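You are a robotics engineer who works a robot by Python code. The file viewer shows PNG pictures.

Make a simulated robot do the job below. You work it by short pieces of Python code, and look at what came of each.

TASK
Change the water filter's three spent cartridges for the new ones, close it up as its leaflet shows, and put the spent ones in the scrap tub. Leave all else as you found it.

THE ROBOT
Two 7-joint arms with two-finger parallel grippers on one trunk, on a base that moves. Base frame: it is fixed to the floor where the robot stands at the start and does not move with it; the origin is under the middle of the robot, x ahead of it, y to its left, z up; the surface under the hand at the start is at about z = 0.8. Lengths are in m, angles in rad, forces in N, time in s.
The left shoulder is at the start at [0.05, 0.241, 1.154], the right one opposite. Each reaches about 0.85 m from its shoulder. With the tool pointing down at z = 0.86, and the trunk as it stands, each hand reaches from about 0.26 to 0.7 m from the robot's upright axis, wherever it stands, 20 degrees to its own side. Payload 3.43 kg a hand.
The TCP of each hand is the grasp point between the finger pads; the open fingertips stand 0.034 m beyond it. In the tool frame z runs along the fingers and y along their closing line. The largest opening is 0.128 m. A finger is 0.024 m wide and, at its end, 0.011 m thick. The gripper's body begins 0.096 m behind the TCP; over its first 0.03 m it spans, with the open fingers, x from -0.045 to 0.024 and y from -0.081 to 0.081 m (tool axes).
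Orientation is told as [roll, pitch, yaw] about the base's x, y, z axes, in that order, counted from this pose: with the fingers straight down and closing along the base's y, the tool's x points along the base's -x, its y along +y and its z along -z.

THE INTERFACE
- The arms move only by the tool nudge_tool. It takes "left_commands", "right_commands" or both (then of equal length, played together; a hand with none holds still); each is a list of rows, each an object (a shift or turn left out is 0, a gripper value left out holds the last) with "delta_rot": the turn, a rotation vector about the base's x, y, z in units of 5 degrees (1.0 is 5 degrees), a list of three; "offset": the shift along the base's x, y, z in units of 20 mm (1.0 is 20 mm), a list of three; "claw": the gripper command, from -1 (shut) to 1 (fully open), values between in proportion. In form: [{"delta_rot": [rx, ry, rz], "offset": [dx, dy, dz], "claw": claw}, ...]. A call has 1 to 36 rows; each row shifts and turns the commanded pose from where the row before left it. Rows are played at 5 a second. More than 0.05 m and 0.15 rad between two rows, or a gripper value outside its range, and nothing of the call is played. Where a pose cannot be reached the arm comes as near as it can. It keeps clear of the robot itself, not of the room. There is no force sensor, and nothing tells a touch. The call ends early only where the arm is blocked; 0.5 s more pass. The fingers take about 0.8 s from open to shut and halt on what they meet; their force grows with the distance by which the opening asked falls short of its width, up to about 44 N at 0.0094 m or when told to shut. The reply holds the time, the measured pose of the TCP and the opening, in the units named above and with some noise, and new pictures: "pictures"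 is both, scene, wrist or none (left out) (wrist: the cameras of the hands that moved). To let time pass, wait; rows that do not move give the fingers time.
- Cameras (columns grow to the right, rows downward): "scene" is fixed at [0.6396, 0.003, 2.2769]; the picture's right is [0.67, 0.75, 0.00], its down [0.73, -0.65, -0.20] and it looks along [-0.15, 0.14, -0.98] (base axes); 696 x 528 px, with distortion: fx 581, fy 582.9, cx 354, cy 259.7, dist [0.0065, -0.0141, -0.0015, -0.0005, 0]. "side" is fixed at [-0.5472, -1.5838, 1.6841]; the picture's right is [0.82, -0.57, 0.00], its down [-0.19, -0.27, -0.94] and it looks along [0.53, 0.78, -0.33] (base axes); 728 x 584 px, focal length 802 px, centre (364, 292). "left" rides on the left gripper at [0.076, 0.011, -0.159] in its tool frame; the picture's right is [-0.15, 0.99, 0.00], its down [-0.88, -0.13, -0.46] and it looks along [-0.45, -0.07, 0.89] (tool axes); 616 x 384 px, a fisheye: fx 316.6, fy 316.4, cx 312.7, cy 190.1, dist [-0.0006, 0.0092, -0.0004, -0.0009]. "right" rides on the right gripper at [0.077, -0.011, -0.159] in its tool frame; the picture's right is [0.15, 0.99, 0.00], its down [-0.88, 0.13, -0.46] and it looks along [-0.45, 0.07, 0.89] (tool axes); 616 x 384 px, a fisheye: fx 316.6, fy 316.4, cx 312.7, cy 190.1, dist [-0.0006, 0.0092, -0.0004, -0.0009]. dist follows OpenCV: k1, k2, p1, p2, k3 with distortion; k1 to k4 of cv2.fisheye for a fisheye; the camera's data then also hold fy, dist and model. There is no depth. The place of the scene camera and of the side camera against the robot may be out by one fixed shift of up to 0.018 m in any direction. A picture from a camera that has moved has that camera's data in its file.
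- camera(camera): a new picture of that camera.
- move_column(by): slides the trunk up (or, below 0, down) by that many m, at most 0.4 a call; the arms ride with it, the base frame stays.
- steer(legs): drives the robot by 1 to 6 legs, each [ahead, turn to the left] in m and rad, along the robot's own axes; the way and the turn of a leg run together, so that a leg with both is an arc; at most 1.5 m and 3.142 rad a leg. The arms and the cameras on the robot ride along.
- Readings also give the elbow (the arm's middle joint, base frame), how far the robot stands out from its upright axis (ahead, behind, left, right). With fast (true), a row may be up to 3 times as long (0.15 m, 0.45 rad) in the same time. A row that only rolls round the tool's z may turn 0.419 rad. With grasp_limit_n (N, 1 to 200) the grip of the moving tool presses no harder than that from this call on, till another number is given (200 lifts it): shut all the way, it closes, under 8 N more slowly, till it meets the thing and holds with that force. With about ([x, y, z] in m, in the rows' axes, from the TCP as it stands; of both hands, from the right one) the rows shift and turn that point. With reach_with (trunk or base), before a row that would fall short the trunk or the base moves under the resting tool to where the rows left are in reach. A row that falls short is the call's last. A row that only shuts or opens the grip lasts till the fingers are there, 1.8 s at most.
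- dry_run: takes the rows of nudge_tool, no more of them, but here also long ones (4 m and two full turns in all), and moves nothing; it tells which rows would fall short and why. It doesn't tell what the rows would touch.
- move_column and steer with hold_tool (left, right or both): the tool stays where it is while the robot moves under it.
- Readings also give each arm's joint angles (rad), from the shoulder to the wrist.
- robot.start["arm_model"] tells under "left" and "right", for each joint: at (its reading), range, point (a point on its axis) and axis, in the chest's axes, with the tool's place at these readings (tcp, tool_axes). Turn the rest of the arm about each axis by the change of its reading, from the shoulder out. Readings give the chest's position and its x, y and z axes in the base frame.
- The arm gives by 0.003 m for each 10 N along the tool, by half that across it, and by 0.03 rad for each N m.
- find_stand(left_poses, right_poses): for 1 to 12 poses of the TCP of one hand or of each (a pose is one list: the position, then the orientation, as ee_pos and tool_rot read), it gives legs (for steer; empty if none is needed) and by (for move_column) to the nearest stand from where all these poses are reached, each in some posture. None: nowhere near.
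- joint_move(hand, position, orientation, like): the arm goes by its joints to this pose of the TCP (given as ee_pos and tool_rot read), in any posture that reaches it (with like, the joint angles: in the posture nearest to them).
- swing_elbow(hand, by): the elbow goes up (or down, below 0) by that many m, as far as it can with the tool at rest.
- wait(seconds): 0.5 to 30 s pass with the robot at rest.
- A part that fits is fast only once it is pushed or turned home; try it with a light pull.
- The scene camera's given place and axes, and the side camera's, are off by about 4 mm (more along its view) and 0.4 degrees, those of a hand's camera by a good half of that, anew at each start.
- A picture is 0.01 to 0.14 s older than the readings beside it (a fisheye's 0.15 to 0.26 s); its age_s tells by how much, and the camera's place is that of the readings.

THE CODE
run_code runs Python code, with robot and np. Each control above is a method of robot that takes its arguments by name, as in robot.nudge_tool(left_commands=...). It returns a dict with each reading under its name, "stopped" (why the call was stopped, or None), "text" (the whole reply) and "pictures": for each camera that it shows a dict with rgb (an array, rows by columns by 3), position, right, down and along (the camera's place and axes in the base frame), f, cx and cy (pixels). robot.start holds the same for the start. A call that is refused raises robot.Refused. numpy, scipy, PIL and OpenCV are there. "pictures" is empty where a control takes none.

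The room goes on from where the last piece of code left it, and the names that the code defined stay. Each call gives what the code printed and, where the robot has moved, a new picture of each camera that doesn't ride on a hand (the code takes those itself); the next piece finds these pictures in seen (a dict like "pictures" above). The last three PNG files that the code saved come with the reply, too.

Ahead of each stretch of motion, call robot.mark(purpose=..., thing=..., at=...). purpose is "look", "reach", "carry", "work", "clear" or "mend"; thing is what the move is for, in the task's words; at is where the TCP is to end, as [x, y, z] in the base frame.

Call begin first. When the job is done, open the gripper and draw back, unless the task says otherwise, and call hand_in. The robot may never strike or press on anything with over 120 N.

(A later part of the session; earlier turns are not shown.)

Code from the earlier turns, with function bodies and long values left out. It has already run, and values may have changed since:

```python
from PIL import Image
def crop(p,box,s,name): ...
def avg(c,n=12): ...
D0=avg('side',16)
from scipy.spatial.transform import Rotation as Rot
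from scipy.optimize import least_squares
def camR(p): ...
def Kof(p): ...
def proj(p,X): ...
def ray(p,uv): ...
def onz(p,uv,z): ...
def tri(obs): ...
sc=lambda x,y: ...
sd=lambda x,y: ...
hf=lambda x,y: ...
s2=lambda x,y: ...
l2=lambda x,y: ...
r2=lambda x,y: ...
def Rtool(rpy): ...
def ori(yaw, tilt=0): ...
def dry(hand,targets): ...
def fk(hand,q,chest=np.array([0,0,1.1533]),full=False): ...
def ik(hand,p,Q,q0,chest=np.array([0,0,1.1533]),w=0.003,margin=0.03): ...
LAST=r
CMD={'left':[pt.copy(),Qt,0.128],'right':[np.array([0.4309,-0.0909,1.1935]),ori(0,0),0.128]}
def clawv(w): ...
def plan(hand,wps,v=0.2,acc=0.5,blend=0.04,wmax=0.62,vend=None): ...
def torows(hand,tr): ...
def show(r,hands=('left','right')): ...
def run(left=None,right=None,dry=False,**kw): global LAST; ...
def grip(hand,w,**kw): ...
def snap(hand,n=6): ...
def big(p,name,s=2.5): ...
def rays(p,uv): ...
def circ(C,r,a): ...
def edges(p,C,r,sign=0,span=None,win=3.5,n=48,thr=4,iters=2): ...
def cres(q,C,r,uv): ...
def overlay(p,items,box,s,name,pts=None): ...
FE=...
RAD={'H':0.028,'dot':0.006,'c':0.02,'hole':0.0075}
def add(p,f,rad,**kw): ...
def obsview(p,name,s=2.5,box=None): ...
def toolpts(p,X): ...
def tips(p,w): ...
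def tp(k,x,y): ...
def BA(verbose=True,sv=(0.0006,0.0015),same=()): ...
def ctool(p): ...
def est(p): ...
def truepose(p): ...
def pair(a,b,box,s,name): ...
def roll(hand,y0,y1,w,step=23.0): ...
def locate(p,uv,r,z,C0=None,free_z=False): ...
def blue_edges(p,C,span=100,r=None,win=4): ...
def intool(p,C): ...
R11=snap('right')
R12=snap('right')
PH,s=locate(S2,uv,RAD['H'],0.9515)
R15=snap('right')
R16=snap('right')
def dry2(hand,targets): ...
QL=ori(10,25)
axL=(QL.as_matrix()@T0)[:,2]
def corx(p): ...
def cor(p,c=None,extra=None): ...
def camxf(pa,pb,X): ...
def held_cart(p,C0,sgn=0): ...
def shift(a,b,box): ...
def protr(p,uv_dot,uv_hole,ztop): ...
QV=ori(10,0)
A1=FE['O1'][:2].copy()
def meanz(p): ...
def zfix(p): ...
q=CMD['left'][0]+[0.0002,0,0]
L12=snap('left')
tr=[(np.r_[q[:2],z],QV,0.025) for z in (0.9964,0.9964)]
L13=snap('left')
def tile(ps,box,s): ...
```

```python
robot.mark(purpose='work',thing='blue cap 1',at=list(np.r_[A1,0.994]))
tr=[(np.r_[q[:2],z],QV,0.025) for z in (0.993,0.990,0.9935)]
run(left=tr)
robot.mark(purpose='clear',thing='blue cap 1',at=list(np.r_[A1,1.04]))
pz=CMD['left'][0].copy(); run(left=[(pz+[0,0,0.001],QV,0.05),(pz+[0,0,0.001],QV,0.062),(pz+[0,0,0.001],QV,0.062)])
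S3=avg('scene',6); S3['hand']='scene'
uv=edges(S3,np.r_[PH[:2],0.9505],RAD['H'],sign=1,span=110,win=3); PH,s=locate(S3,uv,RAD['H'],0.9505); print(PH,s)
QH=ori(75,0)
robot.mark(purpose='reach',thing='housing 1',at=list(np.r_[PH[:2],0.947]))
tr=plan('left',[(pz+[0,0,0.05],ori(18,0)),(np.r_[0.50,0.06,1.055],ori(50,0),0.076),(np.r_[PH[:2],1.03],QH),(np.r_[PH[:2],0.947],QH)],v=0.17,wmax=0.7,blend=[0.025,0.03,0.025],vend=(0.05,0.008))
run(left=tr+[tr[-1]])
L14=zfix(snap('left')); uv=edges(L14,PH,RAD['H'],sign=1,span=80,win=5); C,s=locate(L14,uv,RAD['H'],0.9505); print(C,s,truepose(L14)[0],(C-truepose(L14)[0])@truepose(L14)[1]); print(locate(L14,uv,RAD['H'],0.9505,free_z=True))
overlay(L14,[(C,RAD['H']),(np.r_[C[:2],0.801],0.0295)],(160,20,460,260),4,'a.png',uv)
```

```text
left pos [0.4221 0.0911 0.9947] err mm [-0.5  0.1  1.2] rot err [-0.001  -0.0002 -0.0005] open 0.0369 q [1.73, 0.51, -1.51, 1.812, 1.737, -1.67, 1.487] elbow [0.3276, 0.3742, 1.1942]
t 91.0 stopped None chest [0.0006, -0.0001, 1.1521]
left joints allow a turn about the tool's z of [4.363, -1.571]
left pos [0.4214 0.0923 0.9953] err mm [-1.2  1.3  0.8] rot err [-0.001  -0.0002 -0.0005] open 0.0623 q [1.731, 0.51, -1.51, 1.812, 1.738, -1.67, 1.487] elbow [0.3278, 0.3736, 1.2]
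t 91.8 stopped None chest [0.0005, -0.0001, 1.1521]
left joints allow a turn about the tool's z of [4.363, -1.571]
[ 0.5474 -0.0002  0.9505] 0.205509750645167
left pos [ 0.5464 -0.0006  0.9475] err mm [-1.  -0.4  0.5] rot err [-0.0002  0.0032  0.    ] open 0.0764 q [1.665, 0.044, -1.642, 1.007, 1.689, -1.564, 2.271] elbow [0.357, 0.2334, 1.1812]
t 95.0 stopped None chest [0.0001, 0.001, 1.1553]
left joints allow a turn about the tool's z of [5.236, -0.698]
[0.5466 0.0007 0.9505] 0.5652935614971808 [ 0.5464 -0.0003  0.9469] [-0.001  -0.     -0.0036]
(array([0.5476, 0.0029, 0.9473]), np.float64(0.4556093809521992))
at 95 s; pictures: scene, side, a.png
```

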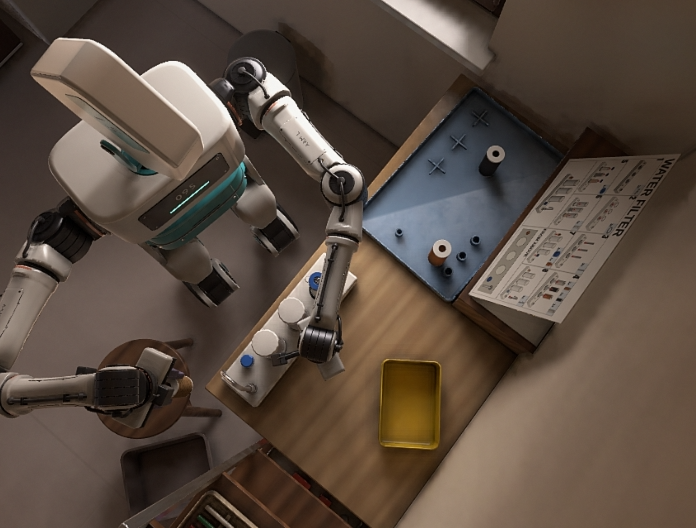

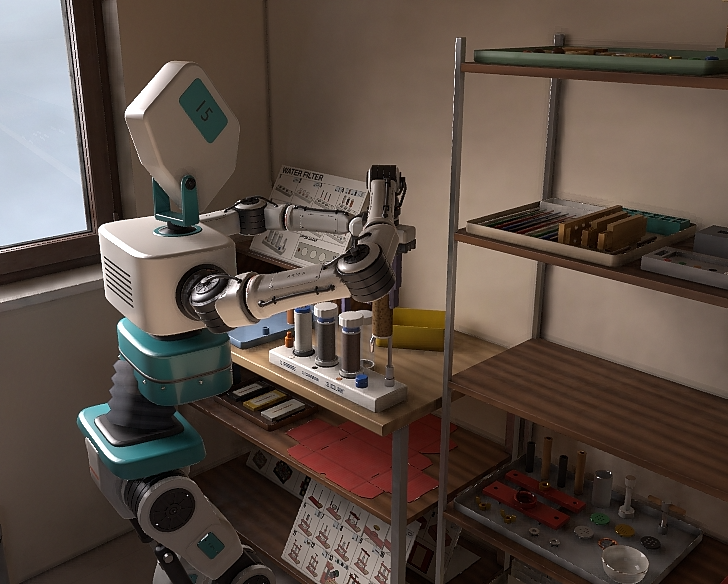

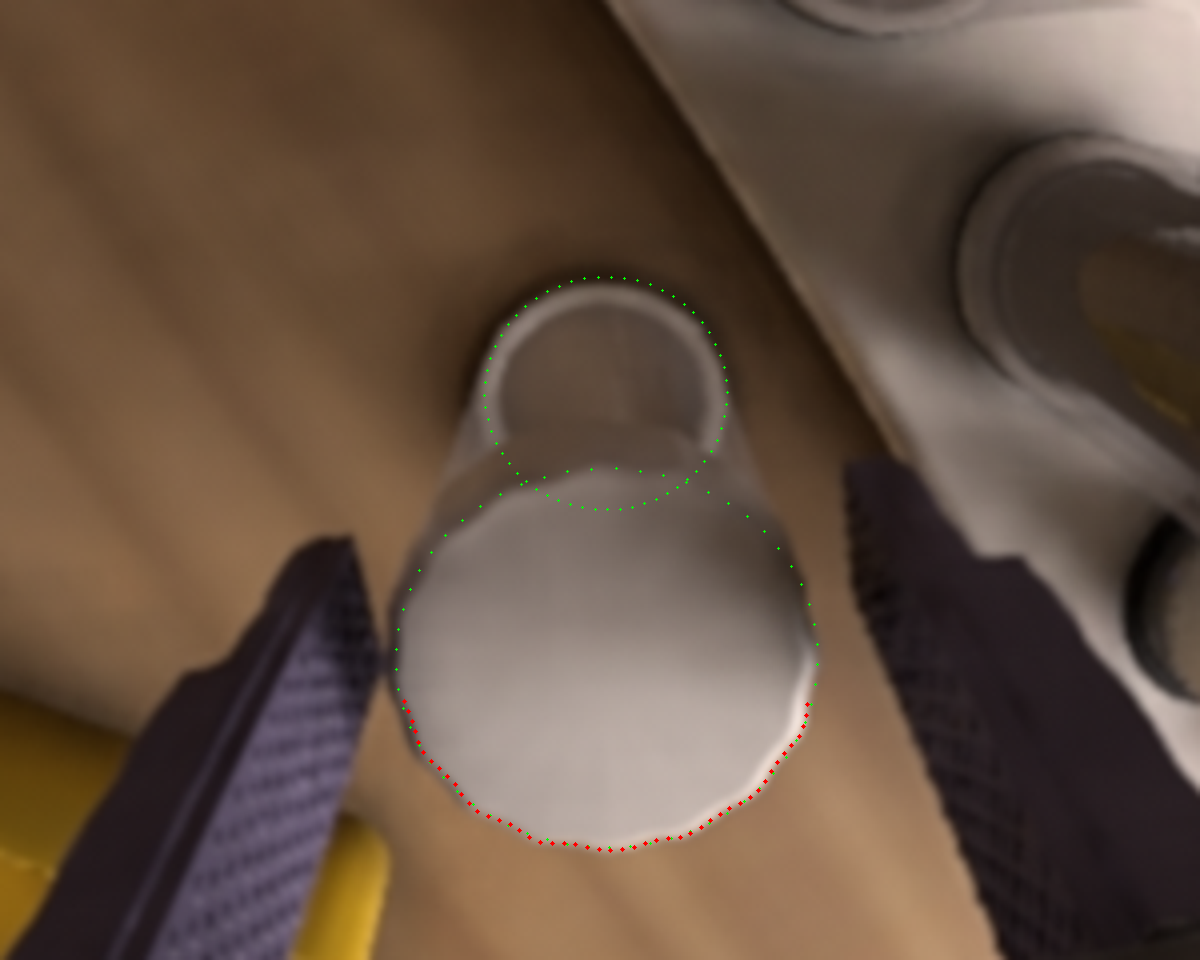

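```python
ph=CMD['left'][0]+0.0013*np.array([np.cos(np.radians(75)),np.sin(np.radians(75)),0])
r=run(left=[(ph,QH,0.066),(ph,QH,0.04)]); L15=zfix(snap('left')); print(truepose(L15)[0])
QS=ori(85,0)
robot.mark(purpose='carry',thing='housing 1',at=list(np.r_[A1,1.0]))
tr=plan('left',[(np.r_[ph[:2],1.04],),(np.r_[0.52,0.055,1.15],ori(80,0)),(np.r_[A1,1.155],QS),(np.r_[A1,1.128],QS)],v=0.18,blend=[0.04,0.04,0.018],vend=(0.04,0.005))
run(left=tr+[tr[-1]])
L16=zfix(snap('left')); crop(L16,(200,20,420,240),4.5,'a.png')
```

```text
left pos [0.5473 0.0009 0.9469] err mm [-0.5 -0.2 -0.1] rot err [-0.0007  0.0012  0.    ] open 0.0582 q [1.665, 0.047, -1.642, 1.012, 1.689, -1.564, 2.271] elbow [0.3591, 0.2348, 1.1781]
t 96.3 stopped None chest [0.0002, 0.001, 1.1553]
left joints allow a turn about the tool's z of [5.236, -0.698]
[0.5468 0.0011 0.9467]
left pos [0.4225 0.0907 1.1288] err mm [ 0.1 -0.3  0.8] rot err [-0.0009  0.0011 -0.0015] open 0.0582 q [2.152, 0.449, -1.658, 1.607, 2.103, -1.717, 2.658] elbow [0.2938, 0.3582, 1.309]
t 99.1 stopped None chest [0.0007, -0.0004, 1.1537]
left joints allow a turn about the tool's z of [5.76, -0.873]
at 99 s; pictures: scene, side, a.png
```

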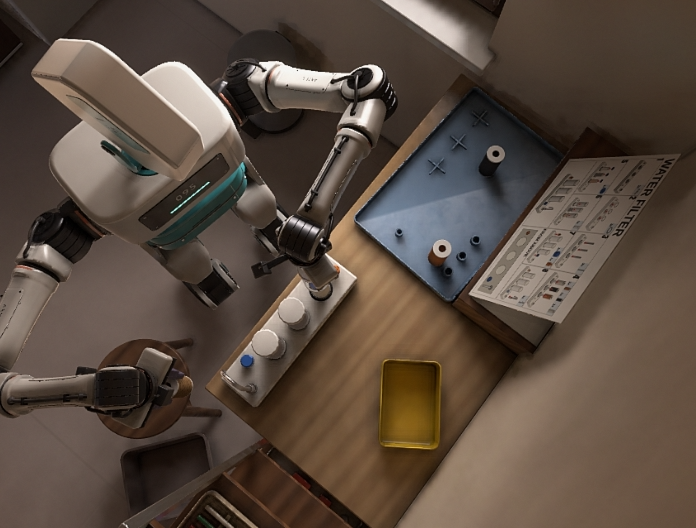

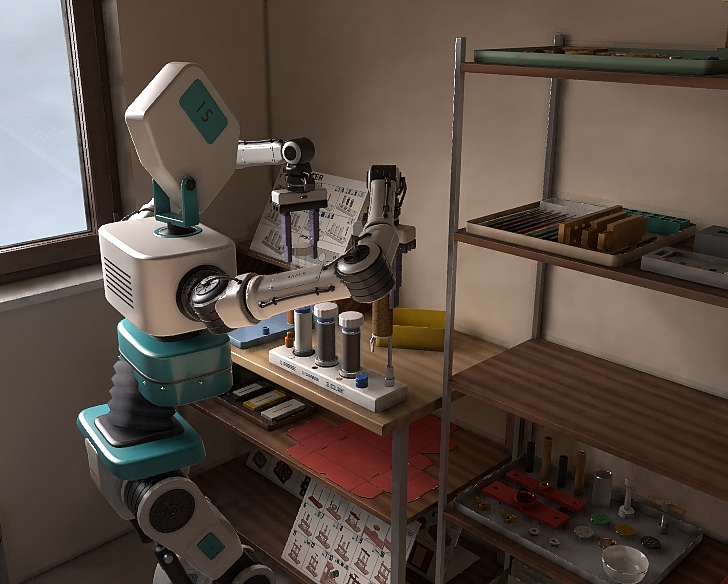

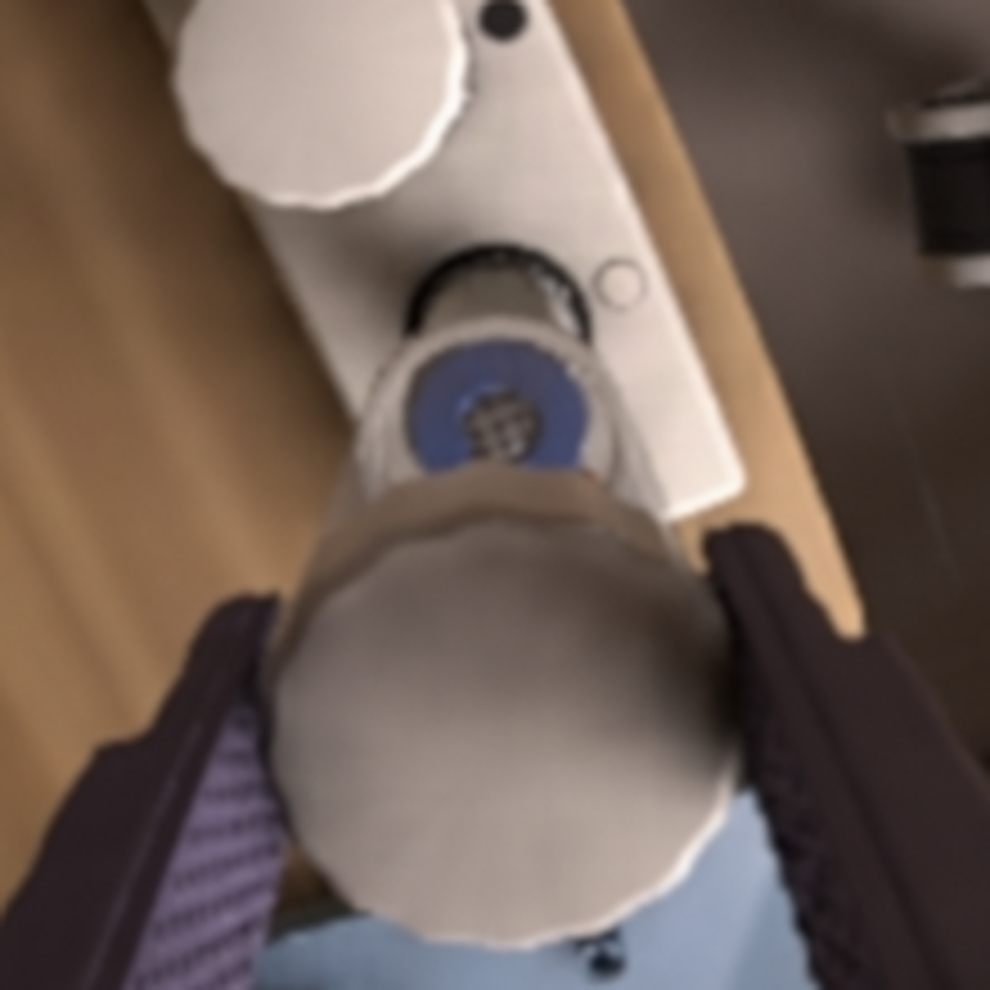

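```python
# mouth of the housing, measured while it stood gripped on the table
um=edges(L15,np.r_[PH[:2],0.802],0.029,sign=1,span=-85,win=2.5,thr=1.5)
f=least_squares(lambda x:cres(cor(L15),np.r_[x[:2],0.802],x[2],um),[PH[0],PH[1],0.029],x_scale=1e-3,loss='soft_l1',f_scale=0.5); M15=np.r_[f.x[:2],0.802]; print('mouth',f.x,np.std(f.fun))
ut=edges(L15,PH,RAD['H'],sign=1,span=60,win=5); T15,s=locate(L15,ut,RAD['H'],0.9505); print('top',T15,s)
M16=camxf(L15,L16,M15); T16=camxf(L15,L16,T15); print('now mouth',M16,'top',T16,'tcp',truepose(L16)[0])
uo=edges(L16,FE['O1'],RAD['O'],sign=-1,span=-70); O,s=locate(L16,uo,RAD['O'],FE['O1'][2],FE['O1']); print('seat',O,s)
print('tube dot',onz(cor(L16),(200+501/4.5-.5,20+428/4.5-.5),0.9637))
a=overlay(L16,[(M16,f.x[2]),(np.r_[O[:2],0.9637],0.008),(T16,RAD['H'])],(250,60,375,240),5.5,None,uo)
b=overlay(L15,[(M15,f.x[2]),(T15,RAD['H'])],(250,60,375,240),5.5,None,um)
Image.fromarray(np.hstack([b,a])).save('a.png')
```

```text
mouth [0.5488 0.0027 0.0305] 0.17260297388894763
top [0.546  0.0014 0.9505] 0.5588271654814759
now mouth [0.423  0.0931 0.9835] top [0.4205 0.091  1.132 ] tcp [0.4213 0.0909 1.1282]
seat [0.4231 0.0924 0.8407] 0.11621103181305217
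tube dot [0.422  0.0926 0.9637]
at 99 s; pictures: a.png
```

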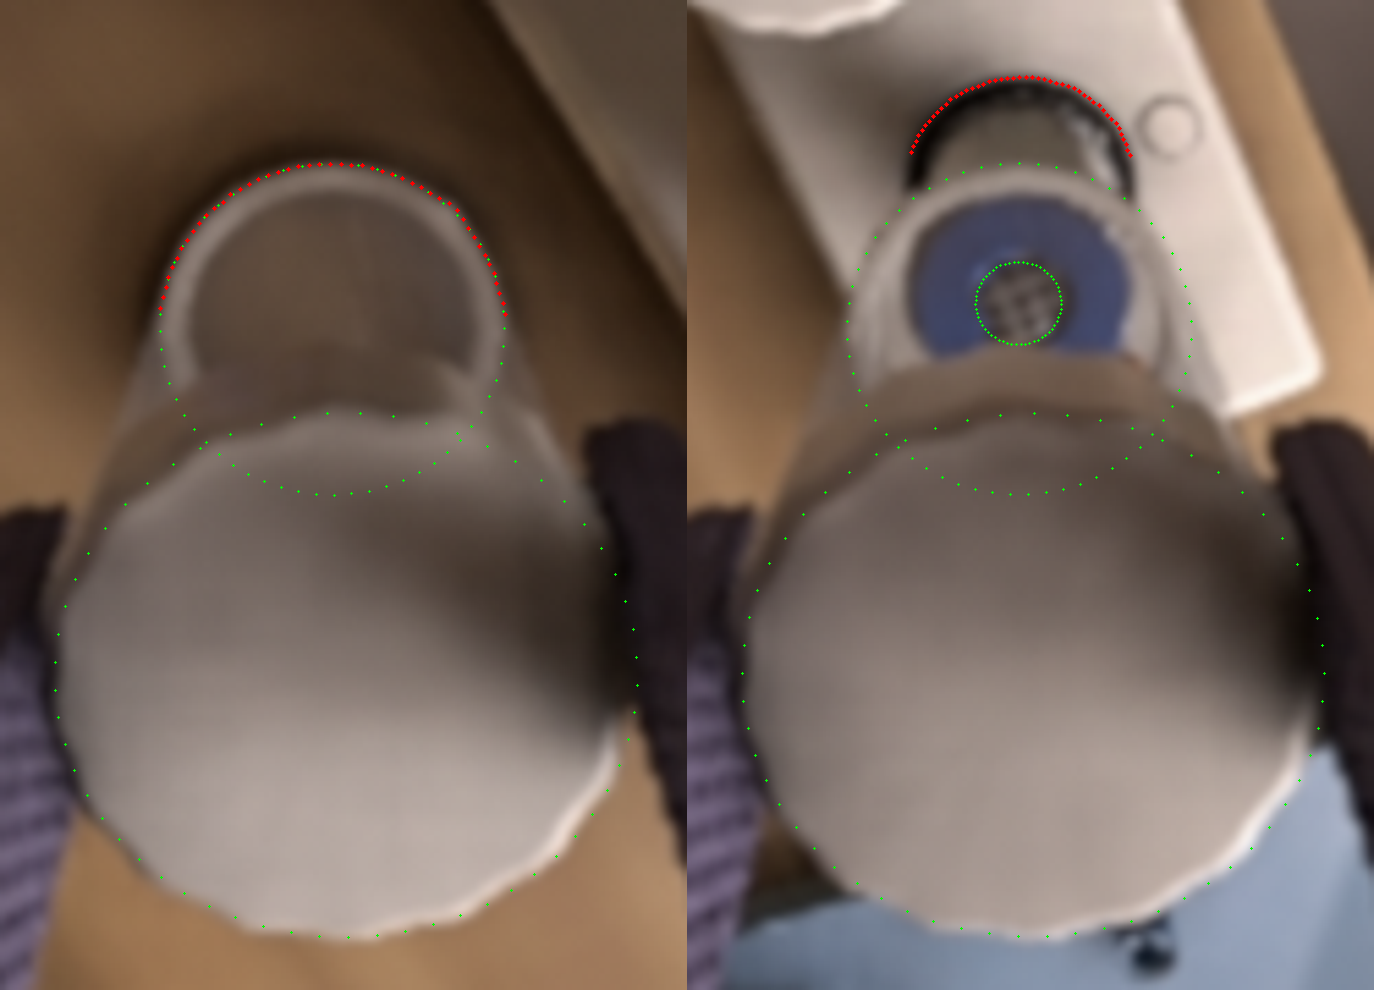

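```python
q=CMD['left'][0]+[-0.0004,0,0]
robot.mark(purpose='carry',thing='housing 1',at=list(np.r_[A1,0.996]))
tr=plan('left',[(np.r_[q[:2],0.994],)],v=0.11,vend=(0.022,0.012))
r=run(left=tr+[tr[-1]])
L17=zfix(snap('left')); crop(L17,(200,20,420,240),4.5,'a.png'); D9=avg('side',8); pair(D0,D9,(275,285,345,370),10,'b.png')
```

```text
left pos [0.4216 0.0926 0.9973] err mm [-0.4  1.6  3.3] rot err [-0.0035  0.0063 -0.0005] open 0.0582 q [1.97, 0.492, -1.805, 1.803, 1.913, -1.459, 2.733] elbow [0.31, 0.3688, 1.2576]
t 101.3 stopped None chest [-0.0006, -0.0002, 1.1525]
left joints allow a turn about the tool's z of [5.76, -0.698]
at 101 s; pictures: scene, side, a.png, b.png
```

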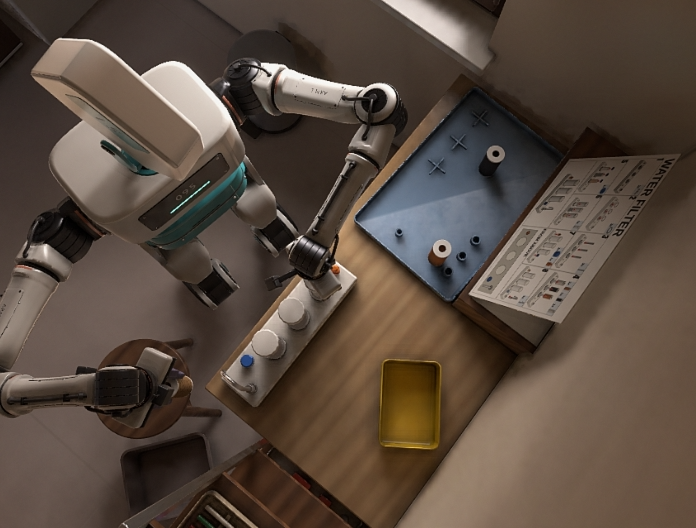

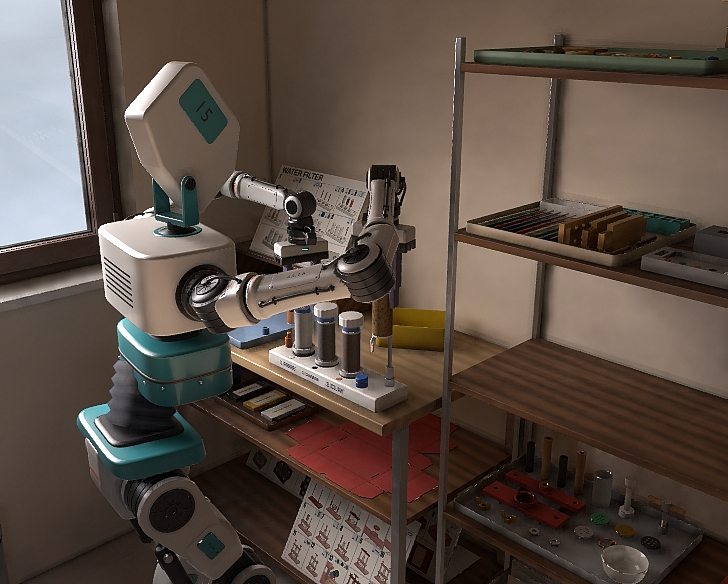

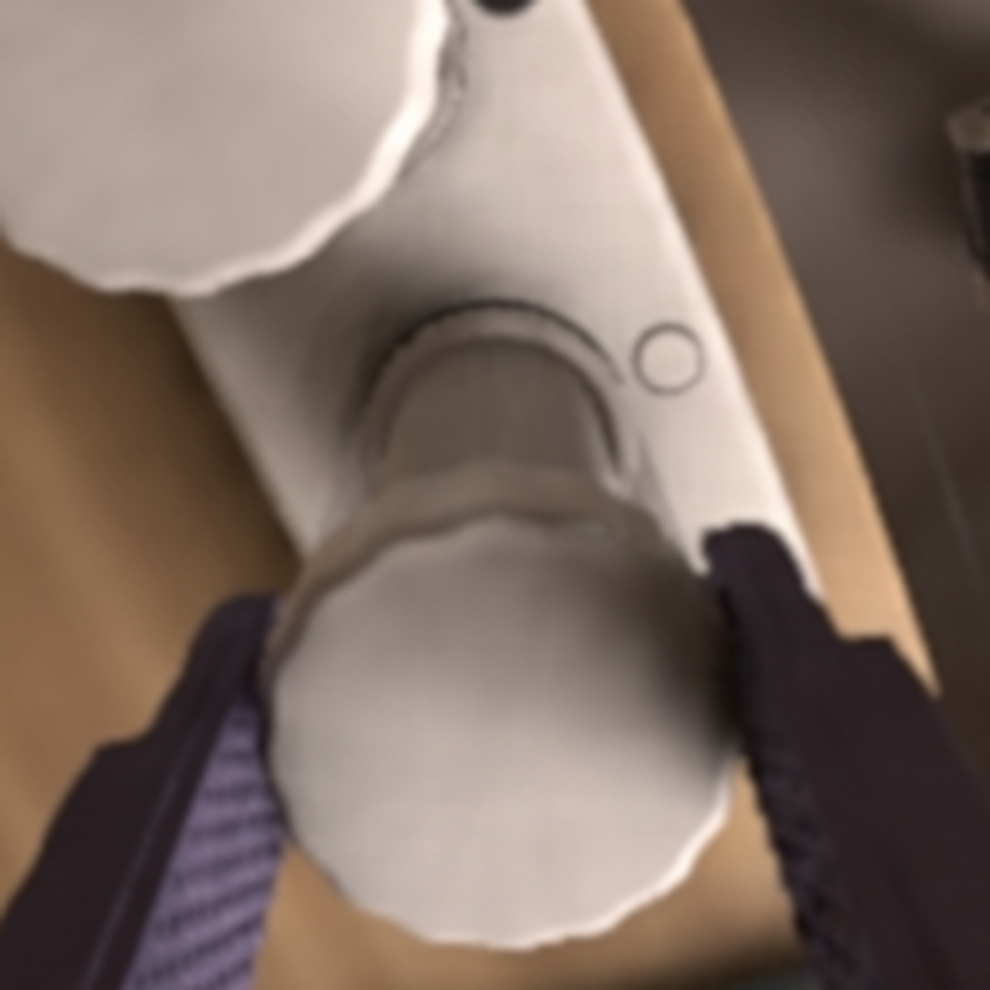

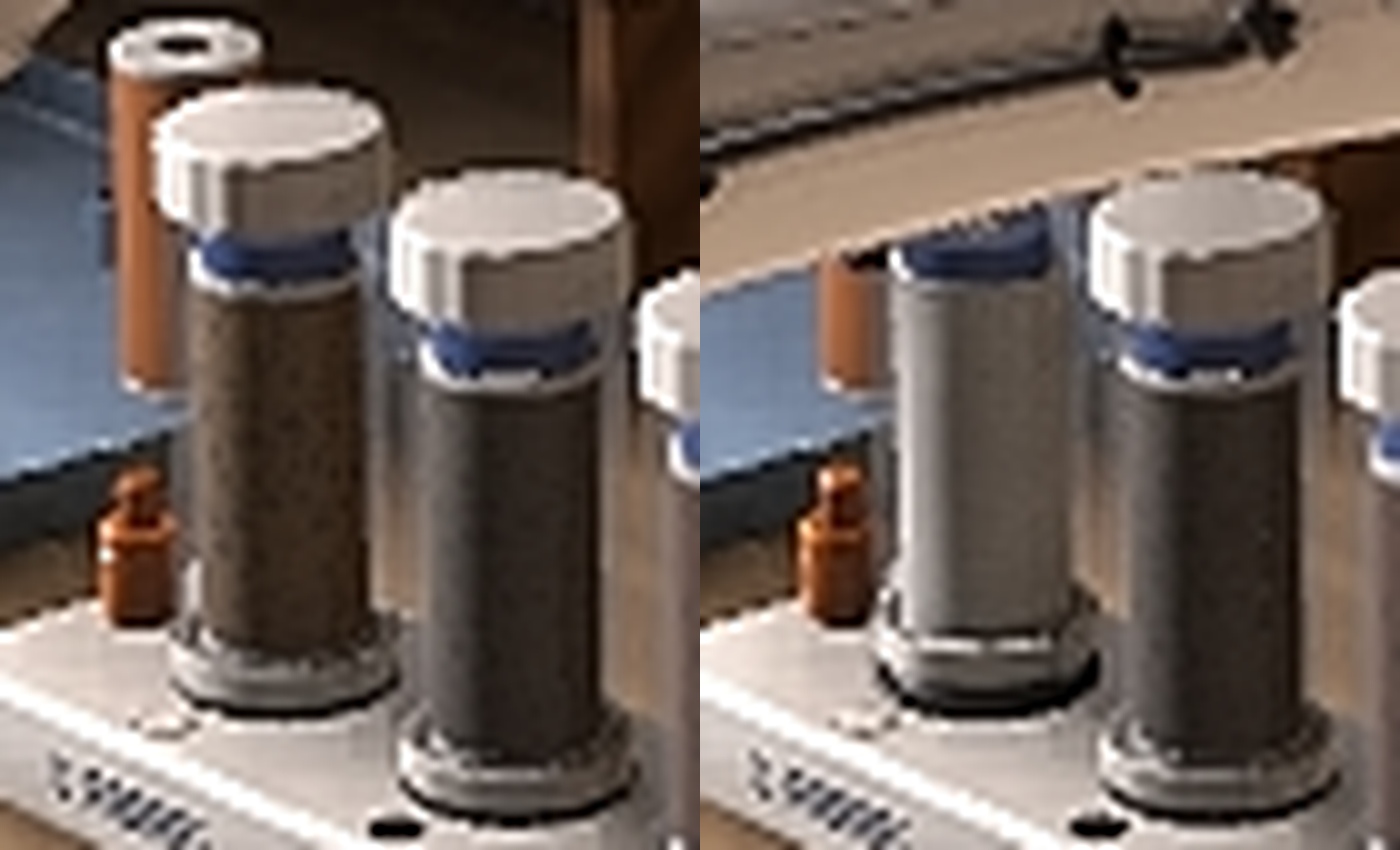

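```python
robot.mark(purpose='work',thing='housing 1',at=list(np.r_[A1,0.991]))
r=run(left=roll('left',85,-170,0.04))
D9=avg('side',8); pair(D0,D9,(275,325,345,370),10,'b.png'); L18=snap('left'); print(meanz(L17),meanz(L18))
```

```text
left pos [0.4205 0.0911 0.9942] err mm [-1.5  0.1  0.2] rot err [-0.0052 -0.005   0.    ] open 0.0582 q [1.719, 0.513, -1.499, 1.819, 1.73, -1.672, -1.651] elbow [0.3242, 0.377, 1.1984]
t 104.3 stopped None chest [-0.0001, -0.0004, 1.1517]
left joints allow a turn about the tool's z of [1.222, -4.712]
0.9968611459499663 0.9939758597044401
at 104 s; pictures: scene, side, b.png
```

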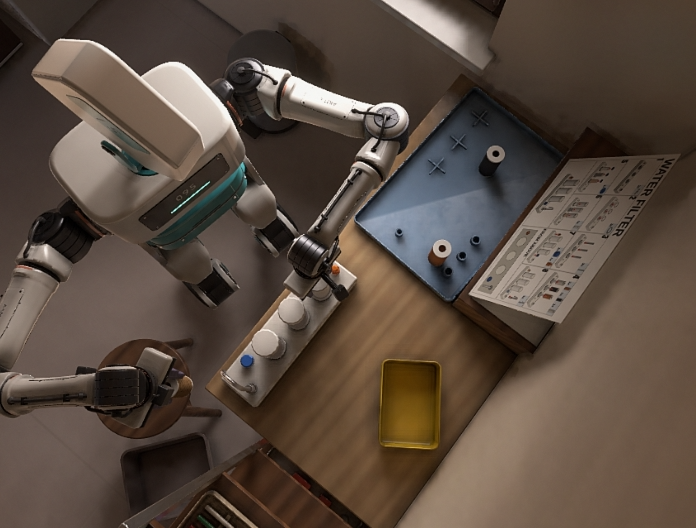

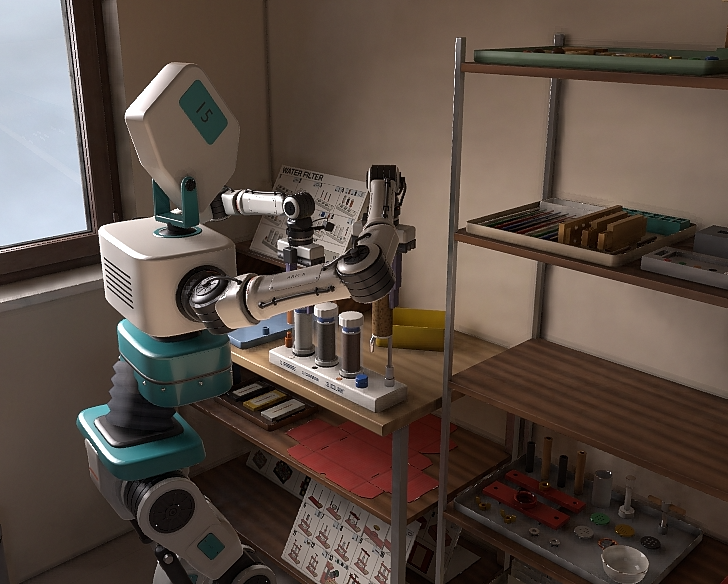

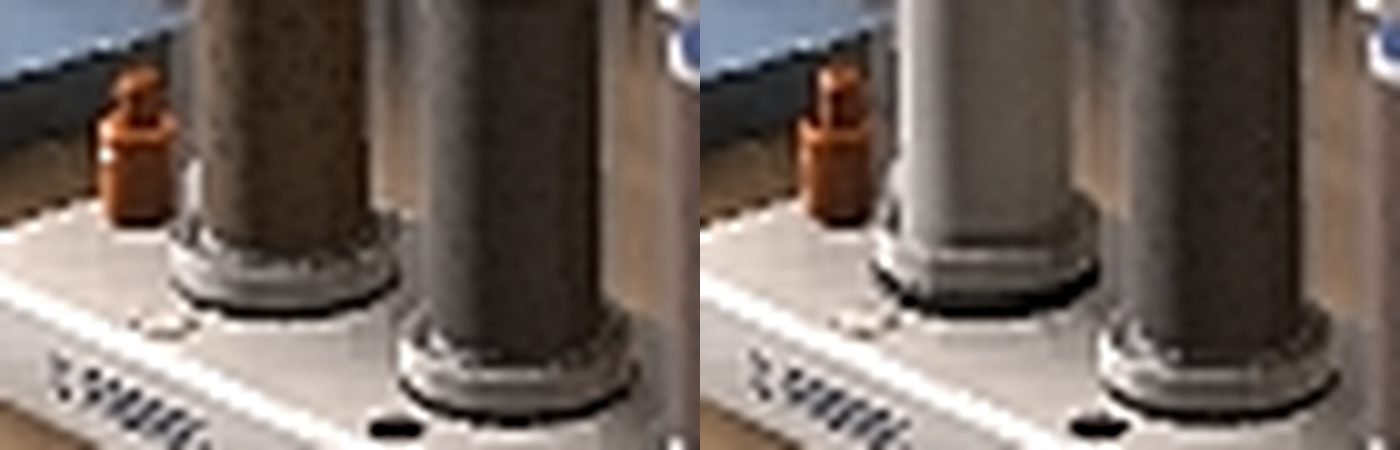

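```python
def regrip(hand,y0,y1,dz=0,w=0.074):
    p=CMD[hand][0]+[0,0,dz]; Q=CMD[hand][1]
    run(**{hand:([(p,Q,0.04)] if abs(dz)>1e-6 else [])+[(p,Q,w)]})
    run(**{hand:roll(hand,y0,y1,w)})
    return grip(hand,0.04)
def stroke(hand,y0,y1,dz):
    s=np.sign(y1-y0); p=CMD[hand][0]+[0,0,dz]
    n=int(np.ceil((abs(y1-y0)-7)/23+0.5)); wt=np.r_[np.ones(n-1),0.5]; a=y0+7*s+(y1-y0-7*s)*np.cumsum(wt)/wt.sum()
    return [(p.copy(),ori(y0+7*s,0),0.04)]+[(p.copy(),ori(x,0),0.04) for x in a]
def yawerr(r,hand): return (Rot.from_euler('xyz',r[hand+'_tool_rot'])*CMD[hand][1].inv()).as_rotvec()[2]
robot.mark(purpose='work',thing='housing 1',at=list(np.r_[A1,0.991]))
regrip('left',-170,85)
r=run(left=stroke('left',85,-170,-0.002)); print('yawerr',yawerr(r,'left'))
regrip('left',-170,85)
r=run(left=stroke('left',85,-75,-0.0015)); print('yawerr',yawerr(r,'left'))
D9=avg('side',8); pair(D0,D9,(275,325,345,370),10,'b.png'); L18=snap('left'); print(meanz(L18))
```

```text
left pos [0.421  0.0907 0.9941] err mm [-1.  -0.3  0.1] rot err [-0.0003  0.002  -0.0019] open 0.0738 q [1.719, 0.51, -1.501, 1.81, 1.733, -1.677, -1.653] elbow [0.3277, 0.3777, 1.1932]
t 105.0 stopped None chest [0.0001, -0.0006, 1.1517]
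left joints allow a turn about the tool's z of [1.222, -4.712]
left pos [0.421  0.091  0.9934] err mm [-1.  -0.  -0.6] rot err [ 0.0016 -0.0042  0.0025] open 0.0738 q [1.965, 0.49, -1.796, 1.817, 1.895, -1.461, 2.754] elbow [0.3113, 0.3756, 1.2592]
t 108.1 stopped None chest [0.0001, -0.0006, 1.1522]
left joints allow a turn about the tool's z of [5.76, -0.698]
left pos [0.4218 0.0907 0.9926] err mm [-0.2 -0.3 -1.4] rot err [ 0.0015 -0.0061  0.0025] open 0.0574 q [1.963, 0.49, -1.796, 1.815, 1.894, -1.459, 2.754] elbow [0.3113, 0.3756, 1.2592]
t 108.8 stopped None chest [0.0003, -0.0005, 1.1522]
left joints allow a turn about the tool's z of [5.76, -0.698]
left pos [0.422  0.0915 0.9923] err mm [0.  0.5 0.3] rot err [0.0028 0.0015 0.0031] open 0.0574 q [1.721, 0.508, -1.51, 1.81, 1.731, -1.674, -1.651] elbow [0.3285, 0.3744, 1.1925]
t 111.8 stopped None chest [0.0016, 0.0003, 1.1524]
left joints allow a turn about the tool's z of [1.222, -4.712]
yawerr 0.0030582258405862884
left pos [0.4215 0.0911 0.9927] err mm [-0.5  0.1  0.7] rot err [0.0047 0.0019 0.0011] open 0.0738 q [1.723, 0.506, -1.51, 1.81, 1.733, -1.674, -1.649] elbow [0.3258, 0.3757, 1.1963]
t 112.7 stopped None chest [-0.0001, -0.0003, 1.1524]
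left joints allow a turn about the tool's z of [1.222, -4.712]
left pos [0.4213 0.0915 0.9922] err mm [-0.7  0.5  0.2] rot err [-0.0009  0.0011  0.0025] open 0.0738 q [1.962, 0.492, -1.801, 1.815, 1.897, -1.456, 2.751] elbow [0.3127, 0.3698, 1.2577]
t 115.8 stopped None chest [-0.0002, -0.0001, 1.1529]
left joints allow a turn about the tool's z of [5.76, -0.698]
left pos [0.4223 0.0909 0.9914] err mm [ 0.3 -0.1 -0.6] rot err [-0.0009  0.0011  0.0025] open 0.0577 q [1.96, 0.492, -1.801, 1.813, 1.895, -1.456, 2.749] elbow [0.3126, 0.3685, 1.2568]
t 116.5 stopped None chest [0.0001, -0.0002, 1.1529]
left joints allow a turn about the tool's z of [5.76, -0.698]
left pos [0.4223 0.0916 0.9908] err mm [0.3 0.6 0.3] rot err [ 0.0015 -0.0017  0.001 ] open 0.0578 q [1.782, 0.511, -1.587, 1.815, 1.77, -1.611, -0.002] elbow [0.3234, 0.3769, 1.2126]
t 118.7 stopped None chest [0.0003, -0.0, 1.152]
left joints allow a turn about the tool's z of [2.967, -3.491]
yawerr 0.0009959385803558313
0.9902622956463782
at 119 s; pictures: scene, side, b.png
```

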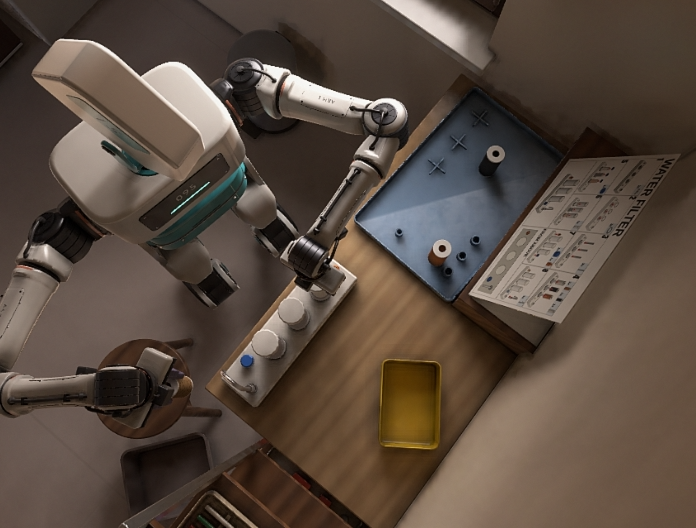

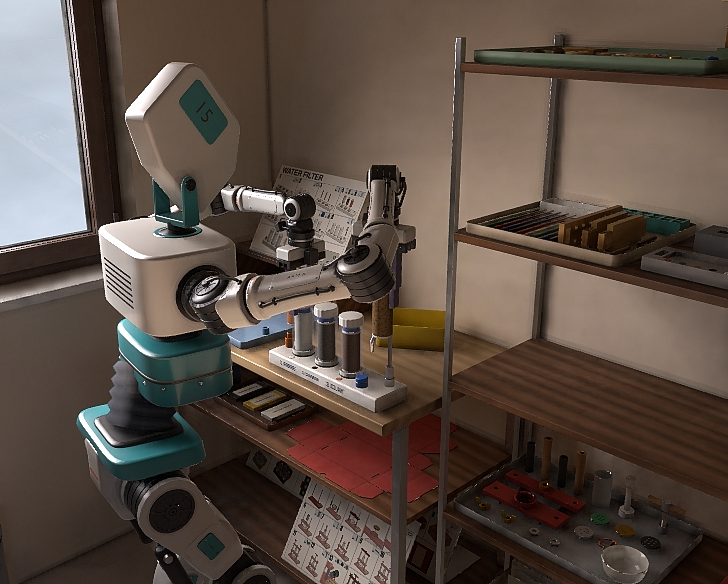

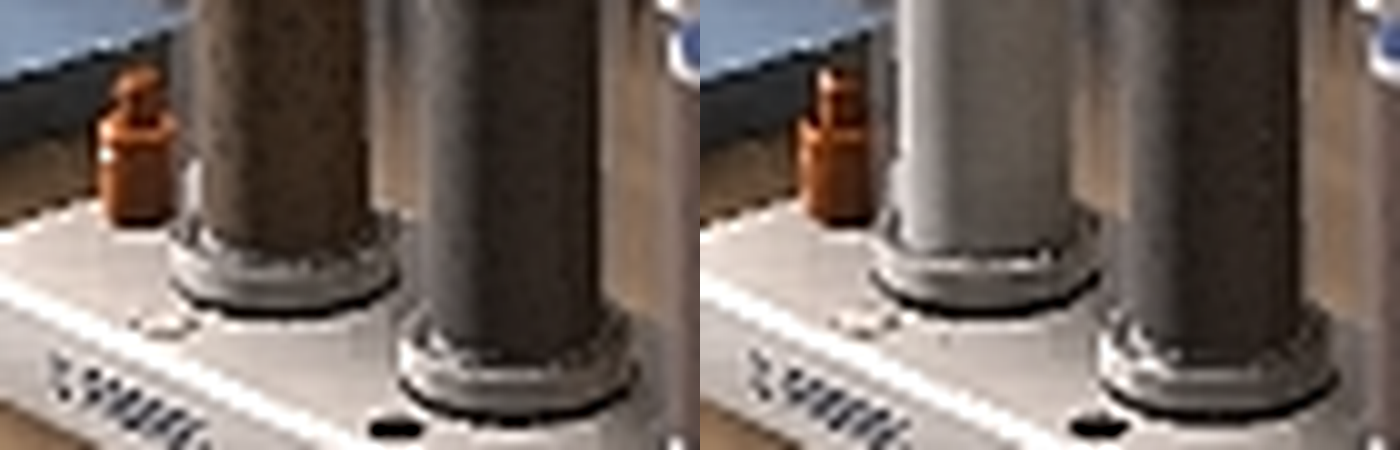

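```python
Sref=avg('scene',4)
def basemove():
    s=avg('scene',3); return shift(Sref,s,(232,345,275,400))
robot.mark(purpose='work',thing='housing 1',at=list(np.r_[A1,0.990]))
yaw=-75; p=CMD['left'][0].copy()
for st in [[6,12,18],[5,9],[5,9],[4,7],[4],[4],[4],[4],[5],[5]]:
    r=run(left=[(p,ori(yaw-a,0),0.04) for a in st]); yaw-=st[-1]; e=yawerr(r,'left'); b=basemove()
    print('== total',670+(-75-yaw),'yawerr',round(e,4),'base',b)
    if e>0.018 or np.abs(b).max()>0.6: break
```

```text
left pos [0.4223 0.0916 0.9907] err mm [0.3 0.6 0.2] rot err [ 0.0009 -0.0011 -0.0048] open 0.0578 q [1.768, 0.513, -1.574, 1.819, 1.758, -1.618, -0.319] elbow [0.325, 0.3759, 1.2067]
t 119.6 stopped None chest [0.0005, 0.0006, 1.1535]
left joints allow a turn about the tool's z of [2.618, -3.84]
== total 688 yawerr -0.0048 base [0.0033 0.0104]
left pos [0.4223 0.0916 0.9906] err mm [0.3 0.6 0.1] rot err [-0.0004 -0.002   0.0022] open 0.0578 q [1.758, 0.513, -1.562, 1.819, 1.751, -1.627, -0.468] elbow [0.327, 0.3731, 1.2043]
t 120.4 stopped None chest [0.0004, 0.0006, 1.1536]
left joints allow a turn about the tool's z of [2.443, -3.491]
== total 697 yawerr 0.0022 base [-0.0016  0.0057]
left pos [0.4223 0.0916 0.9905] err mm [0.3 0.6 0. ] rot err [ 0.0015 -0.0017 -0.0027] open 0.0578 q [1.745, 0.513, -1.548, 1.817, 1.744, -1.637, -0.628] elbow [0.3244, 0.3763, 1.2037]
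t 121.2 stopped None chest [0.0002, 0.0008, 1.1536]
left joints allow a turn about the tool's z of [2.269, -3.665]
== total 706 yawerr -0.0027 base [0.0031 0.0024]
left pos [0.4223 0.0916 0.9905] err mm [0.3 0.6 0. ] rot err [ 0.0004 -0.0014  0.0015] open 0.0578 q [1.737, 0.513, -1.539, 1.817, 1.738, -1.644, -0.745] elbow [0.3277, 0.3754, 1.1996]
t 122.2 stopped None chest [0.0002, 0.0006, 1.1535]
left joints allow a turn about the tool's z of [2.269, -3.84]
== total 713 yawerr 0.0015 base [-0.0049  0.001 ]
left pos [0.4223 0.0916 0.9904] err mm [ 0.3  0.6 -0.1] rot err [-0.0014 -0.0003  0.0013] open 0.0578 q [1.752, 0.513, -1.552, 1.817, 1.749, -1.635, -0.817] elbow [0.3239, 0.3757, 1.2028]
t 123.2 stopped None chest [0.0004, 0.0014, 1.1521]
left joints allow a turn about the tool's z of [2.094, -3.84]
== total 717 yawerr 0.0013 base [-0.0156  0.0064]
left pos [0.4224 0.0916 0.9904] err mm [ 0.4  0.6 -0.1] rot err [ 0.0002 -0.0014  0.0011] open 0.0578 q [1.747, 0.513, -1.546, 1.817, 1.745, -1.639, -0.885] elbow [0.3283, 0.3771, 1.2013]
t 123.8 stopped None chest [0.0005, 0.0014, 1.1521]
left joints allow a turn about the tool's z of [2.094, -4.363]
== total 721 yawerr 0.0011 base [-0.0044  0.0102]
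left pos [0.4224 0.0916 0.9904] err mm [ 0.4  0.6 -0.1] rot err [-0.0013 -0.0015  0.0039] open 0.0578 q [1.742, 0.511, -1.541, 1.817, 1.742, -1.644, -0.951] elbow [0.3262, 0.3733, 1.2016]
t 124.4 stopped None chest [0.0005, 0.0017, 1.1522]
left joints allow a turn about the tool's z of [1.92, -4.014]
== total 725 yawerr 0.0039 base [0.0186 0.0203]
left pos [0.4224 0.0916 0.9903] err mm [ 0.4  0.6 -0.2] rot err [-0.0035 -0.0008  0.0167] open 0.0578 q [1.738, 0.513, -1.536, 1.817, 1.74, -1.648, -1.009] elbow [0.3235, 0.3759, 1.1985]
t 124.9 stopped None chest [0.0005, 0.0015, 1.1521]
left joints allow a turn about the tool's z of [1.92, -4.538]
== total 729 yawerr 0.0167 base [-0.0013  0.0394]
left pos [0.4224 0.0916 0.9903] err mm [ 0.4  0.6 -0.2] rot err [-0.0023 -0.0034  0.035 ] open 0.0578 q [1.731, 0.513, -1.529, 1.815, 1.737, -1.651, -1.079] elbow [0.3245, 0.3754, 1.1998]
t 125.4 stopped None chest [0.0002, 0.0014, 1.1522]
left joints allow a turn about the tool's z of [1.92, -4.189]
== total 734 yawerr 0.035 base [0.0069 0.0539]
at 125 s; pictures: scene, side
```

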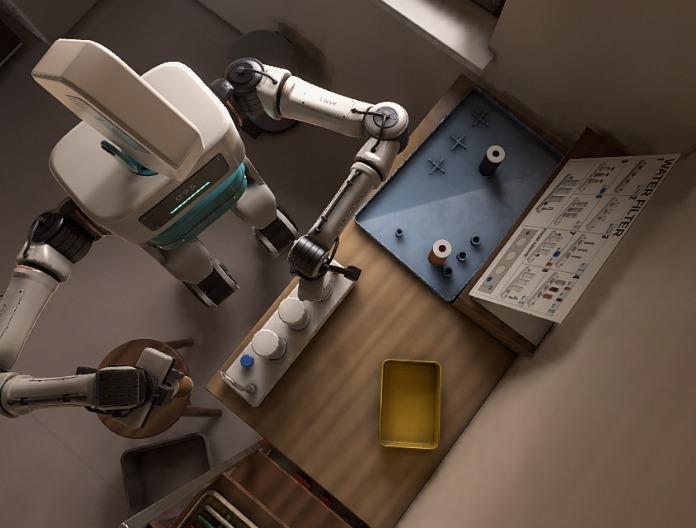

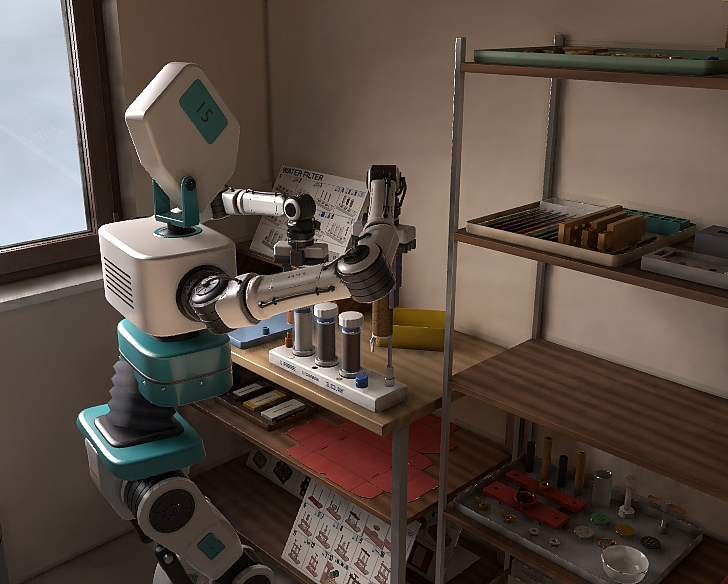

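```python
La=snap('left',3); z0=LAST['left_ee_pos'][2]
Qf=ori(yaw+2,0)
r=run(left=[(p+[0,0,0.003],Qf,0.04),(p+[0,0,0.003],Qf,0.04)]); print('rise',r['left_ee_pos'][2]-z0)
D9=avg('side',8); pair(D0,D9,(275,325,345,370),10,'b.png')
```

```text
left pos [0.4224 0.0916 0.9903] err mm [ 0.4  0.6 -3.2] rot err [-0.0022 -0.0035 -0.0009] open 0.0578 q [1.731, 0.511, -1.527, 1.819, 1.737, -1.653, -1.077] elbow [0.3245, 0.3754, 1.1998]
t 125.8 stopped None chest [0.0009, -0.0002, 1.1533]
left joints allow a turn about the tool's z of [1.92, -4.538]
rise 0.0
at 126 s; pictures: scene, side, b.png
```

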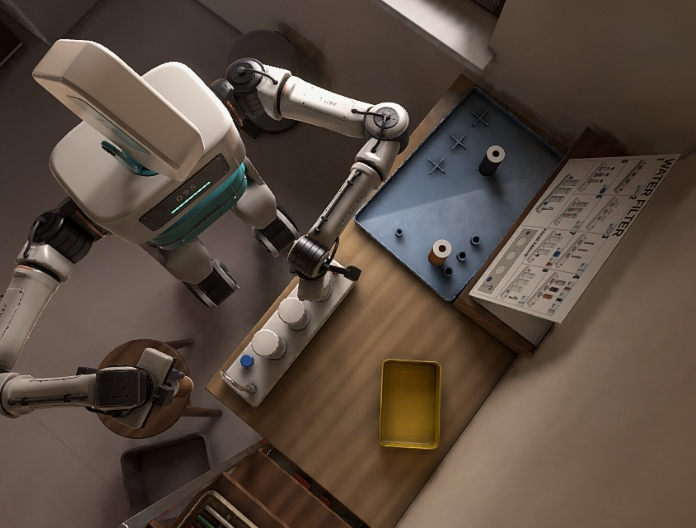

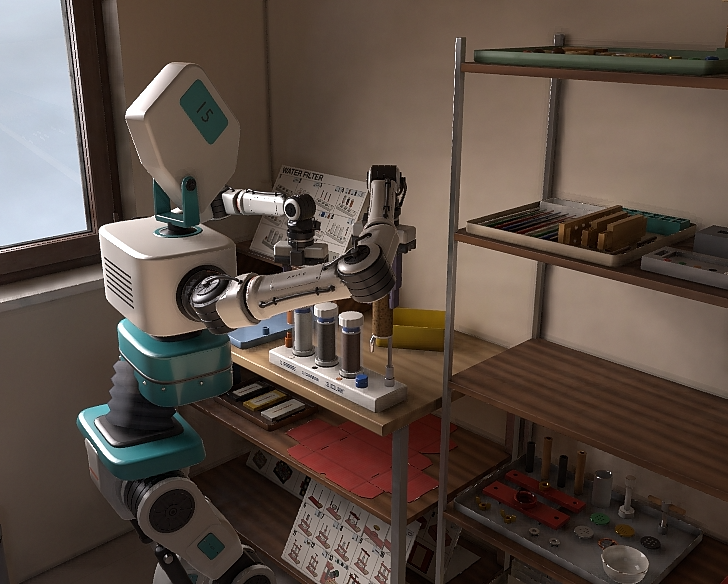

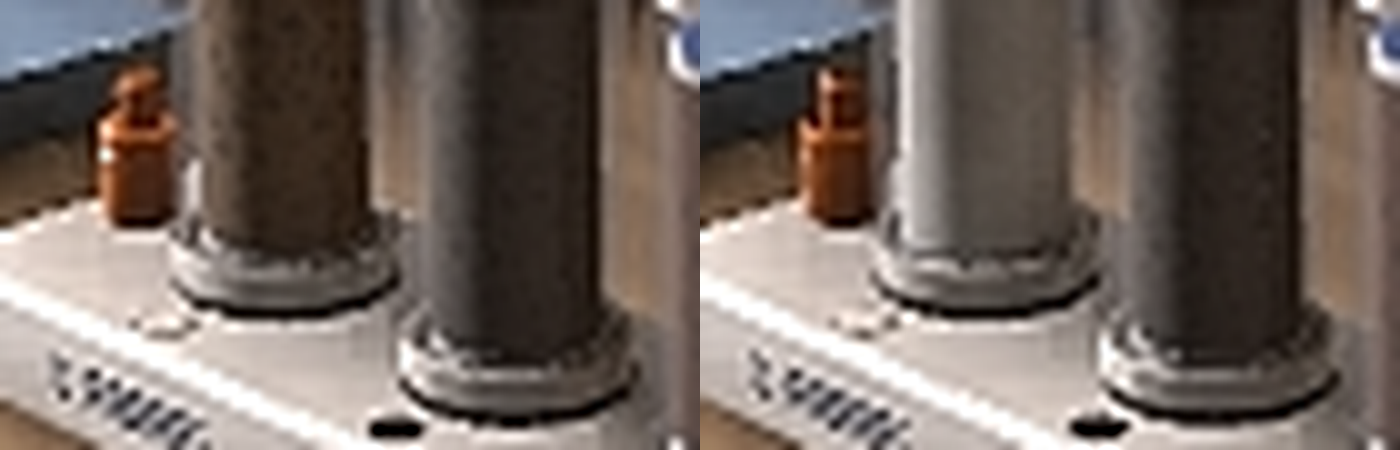

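```python
robot.mark(purpose='clear',thing='housing 1',at=list(np.r_[A1,1.06]))
run(left=[(p,Qf,0.04),(p,Qf,0.074),(p,Qf,0.074)])
g=np.r_[FE['cB'][:2],0.895]
robot.mark(purpose='reach',thing='new black cartridge',at=list(g))
tr=plan('left',[(p+[0,0,0.06],ori(-125,0)),([0.40,0.30,1.10],ori(-55,8)),(g-axL*0.13,ori(5,24),0.072),(g,QL,0.072)],v=0.18,wmax=0.72,blend=[0.03,0.06,0.05],vend=(0.05,0.012))
print(len(tr)); run(left=tr+[tr[-1]])
L20=zfix(snap('left')); uv=edges(L20,FE['cB'],RAD['c'],sign=1,span=100,win=6); print(locate(L20,uv,RAD['c'],0.909,free_z=True),truepose(L20)[0])
overlay(L20,[(FE['cB'],RAD['c'])],(170,0,450,290),3,'a.png',uv)
S4=avg('scene',6); S4['hand']='scene'; crop(S4,(365,345,460,462),9,'b.png')
```

```text
left pos [0.4205 0.0899 0.9905] err mm [-1.5 -1.1  0. ] rot err [-0.0022 -0.0035 -0.0009] open 0.0736 q [1.73, 0.51, -1.527, 1.817, 1.735, -1.653, -1.077] elbow [0.3275, 0.3745, 1.1984]
t 127.4 stopped None chest [-0.0, -0.0007, 1.1523]
left joints allow a turn about the tool's z of [1.92, -4.538]
26
left pos [0.4641 0.6346 0.8953] err mm [-2.3 -0.2  0.3] rot err [ 0.0017  0.0006 -0.0027] open 0.0729 q [1.524, 1.552, -1.658, 1.395, 1.583, -1.002, 0.017] elbow [0.0768, 0.5514, 1.1455]
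t 133.1 stopped None chest [0.0008, -0.0006, 1.1509]
left joints allow a turn about the tool's z of [2.967, -2.967]
(array([0.4665, 0.6332, 0.9105]), np.float64(0.21853358500066392)) [0.4643 0.6345 0.8955]
at 133 s; pictures: scene, side, a.png, b.png
```

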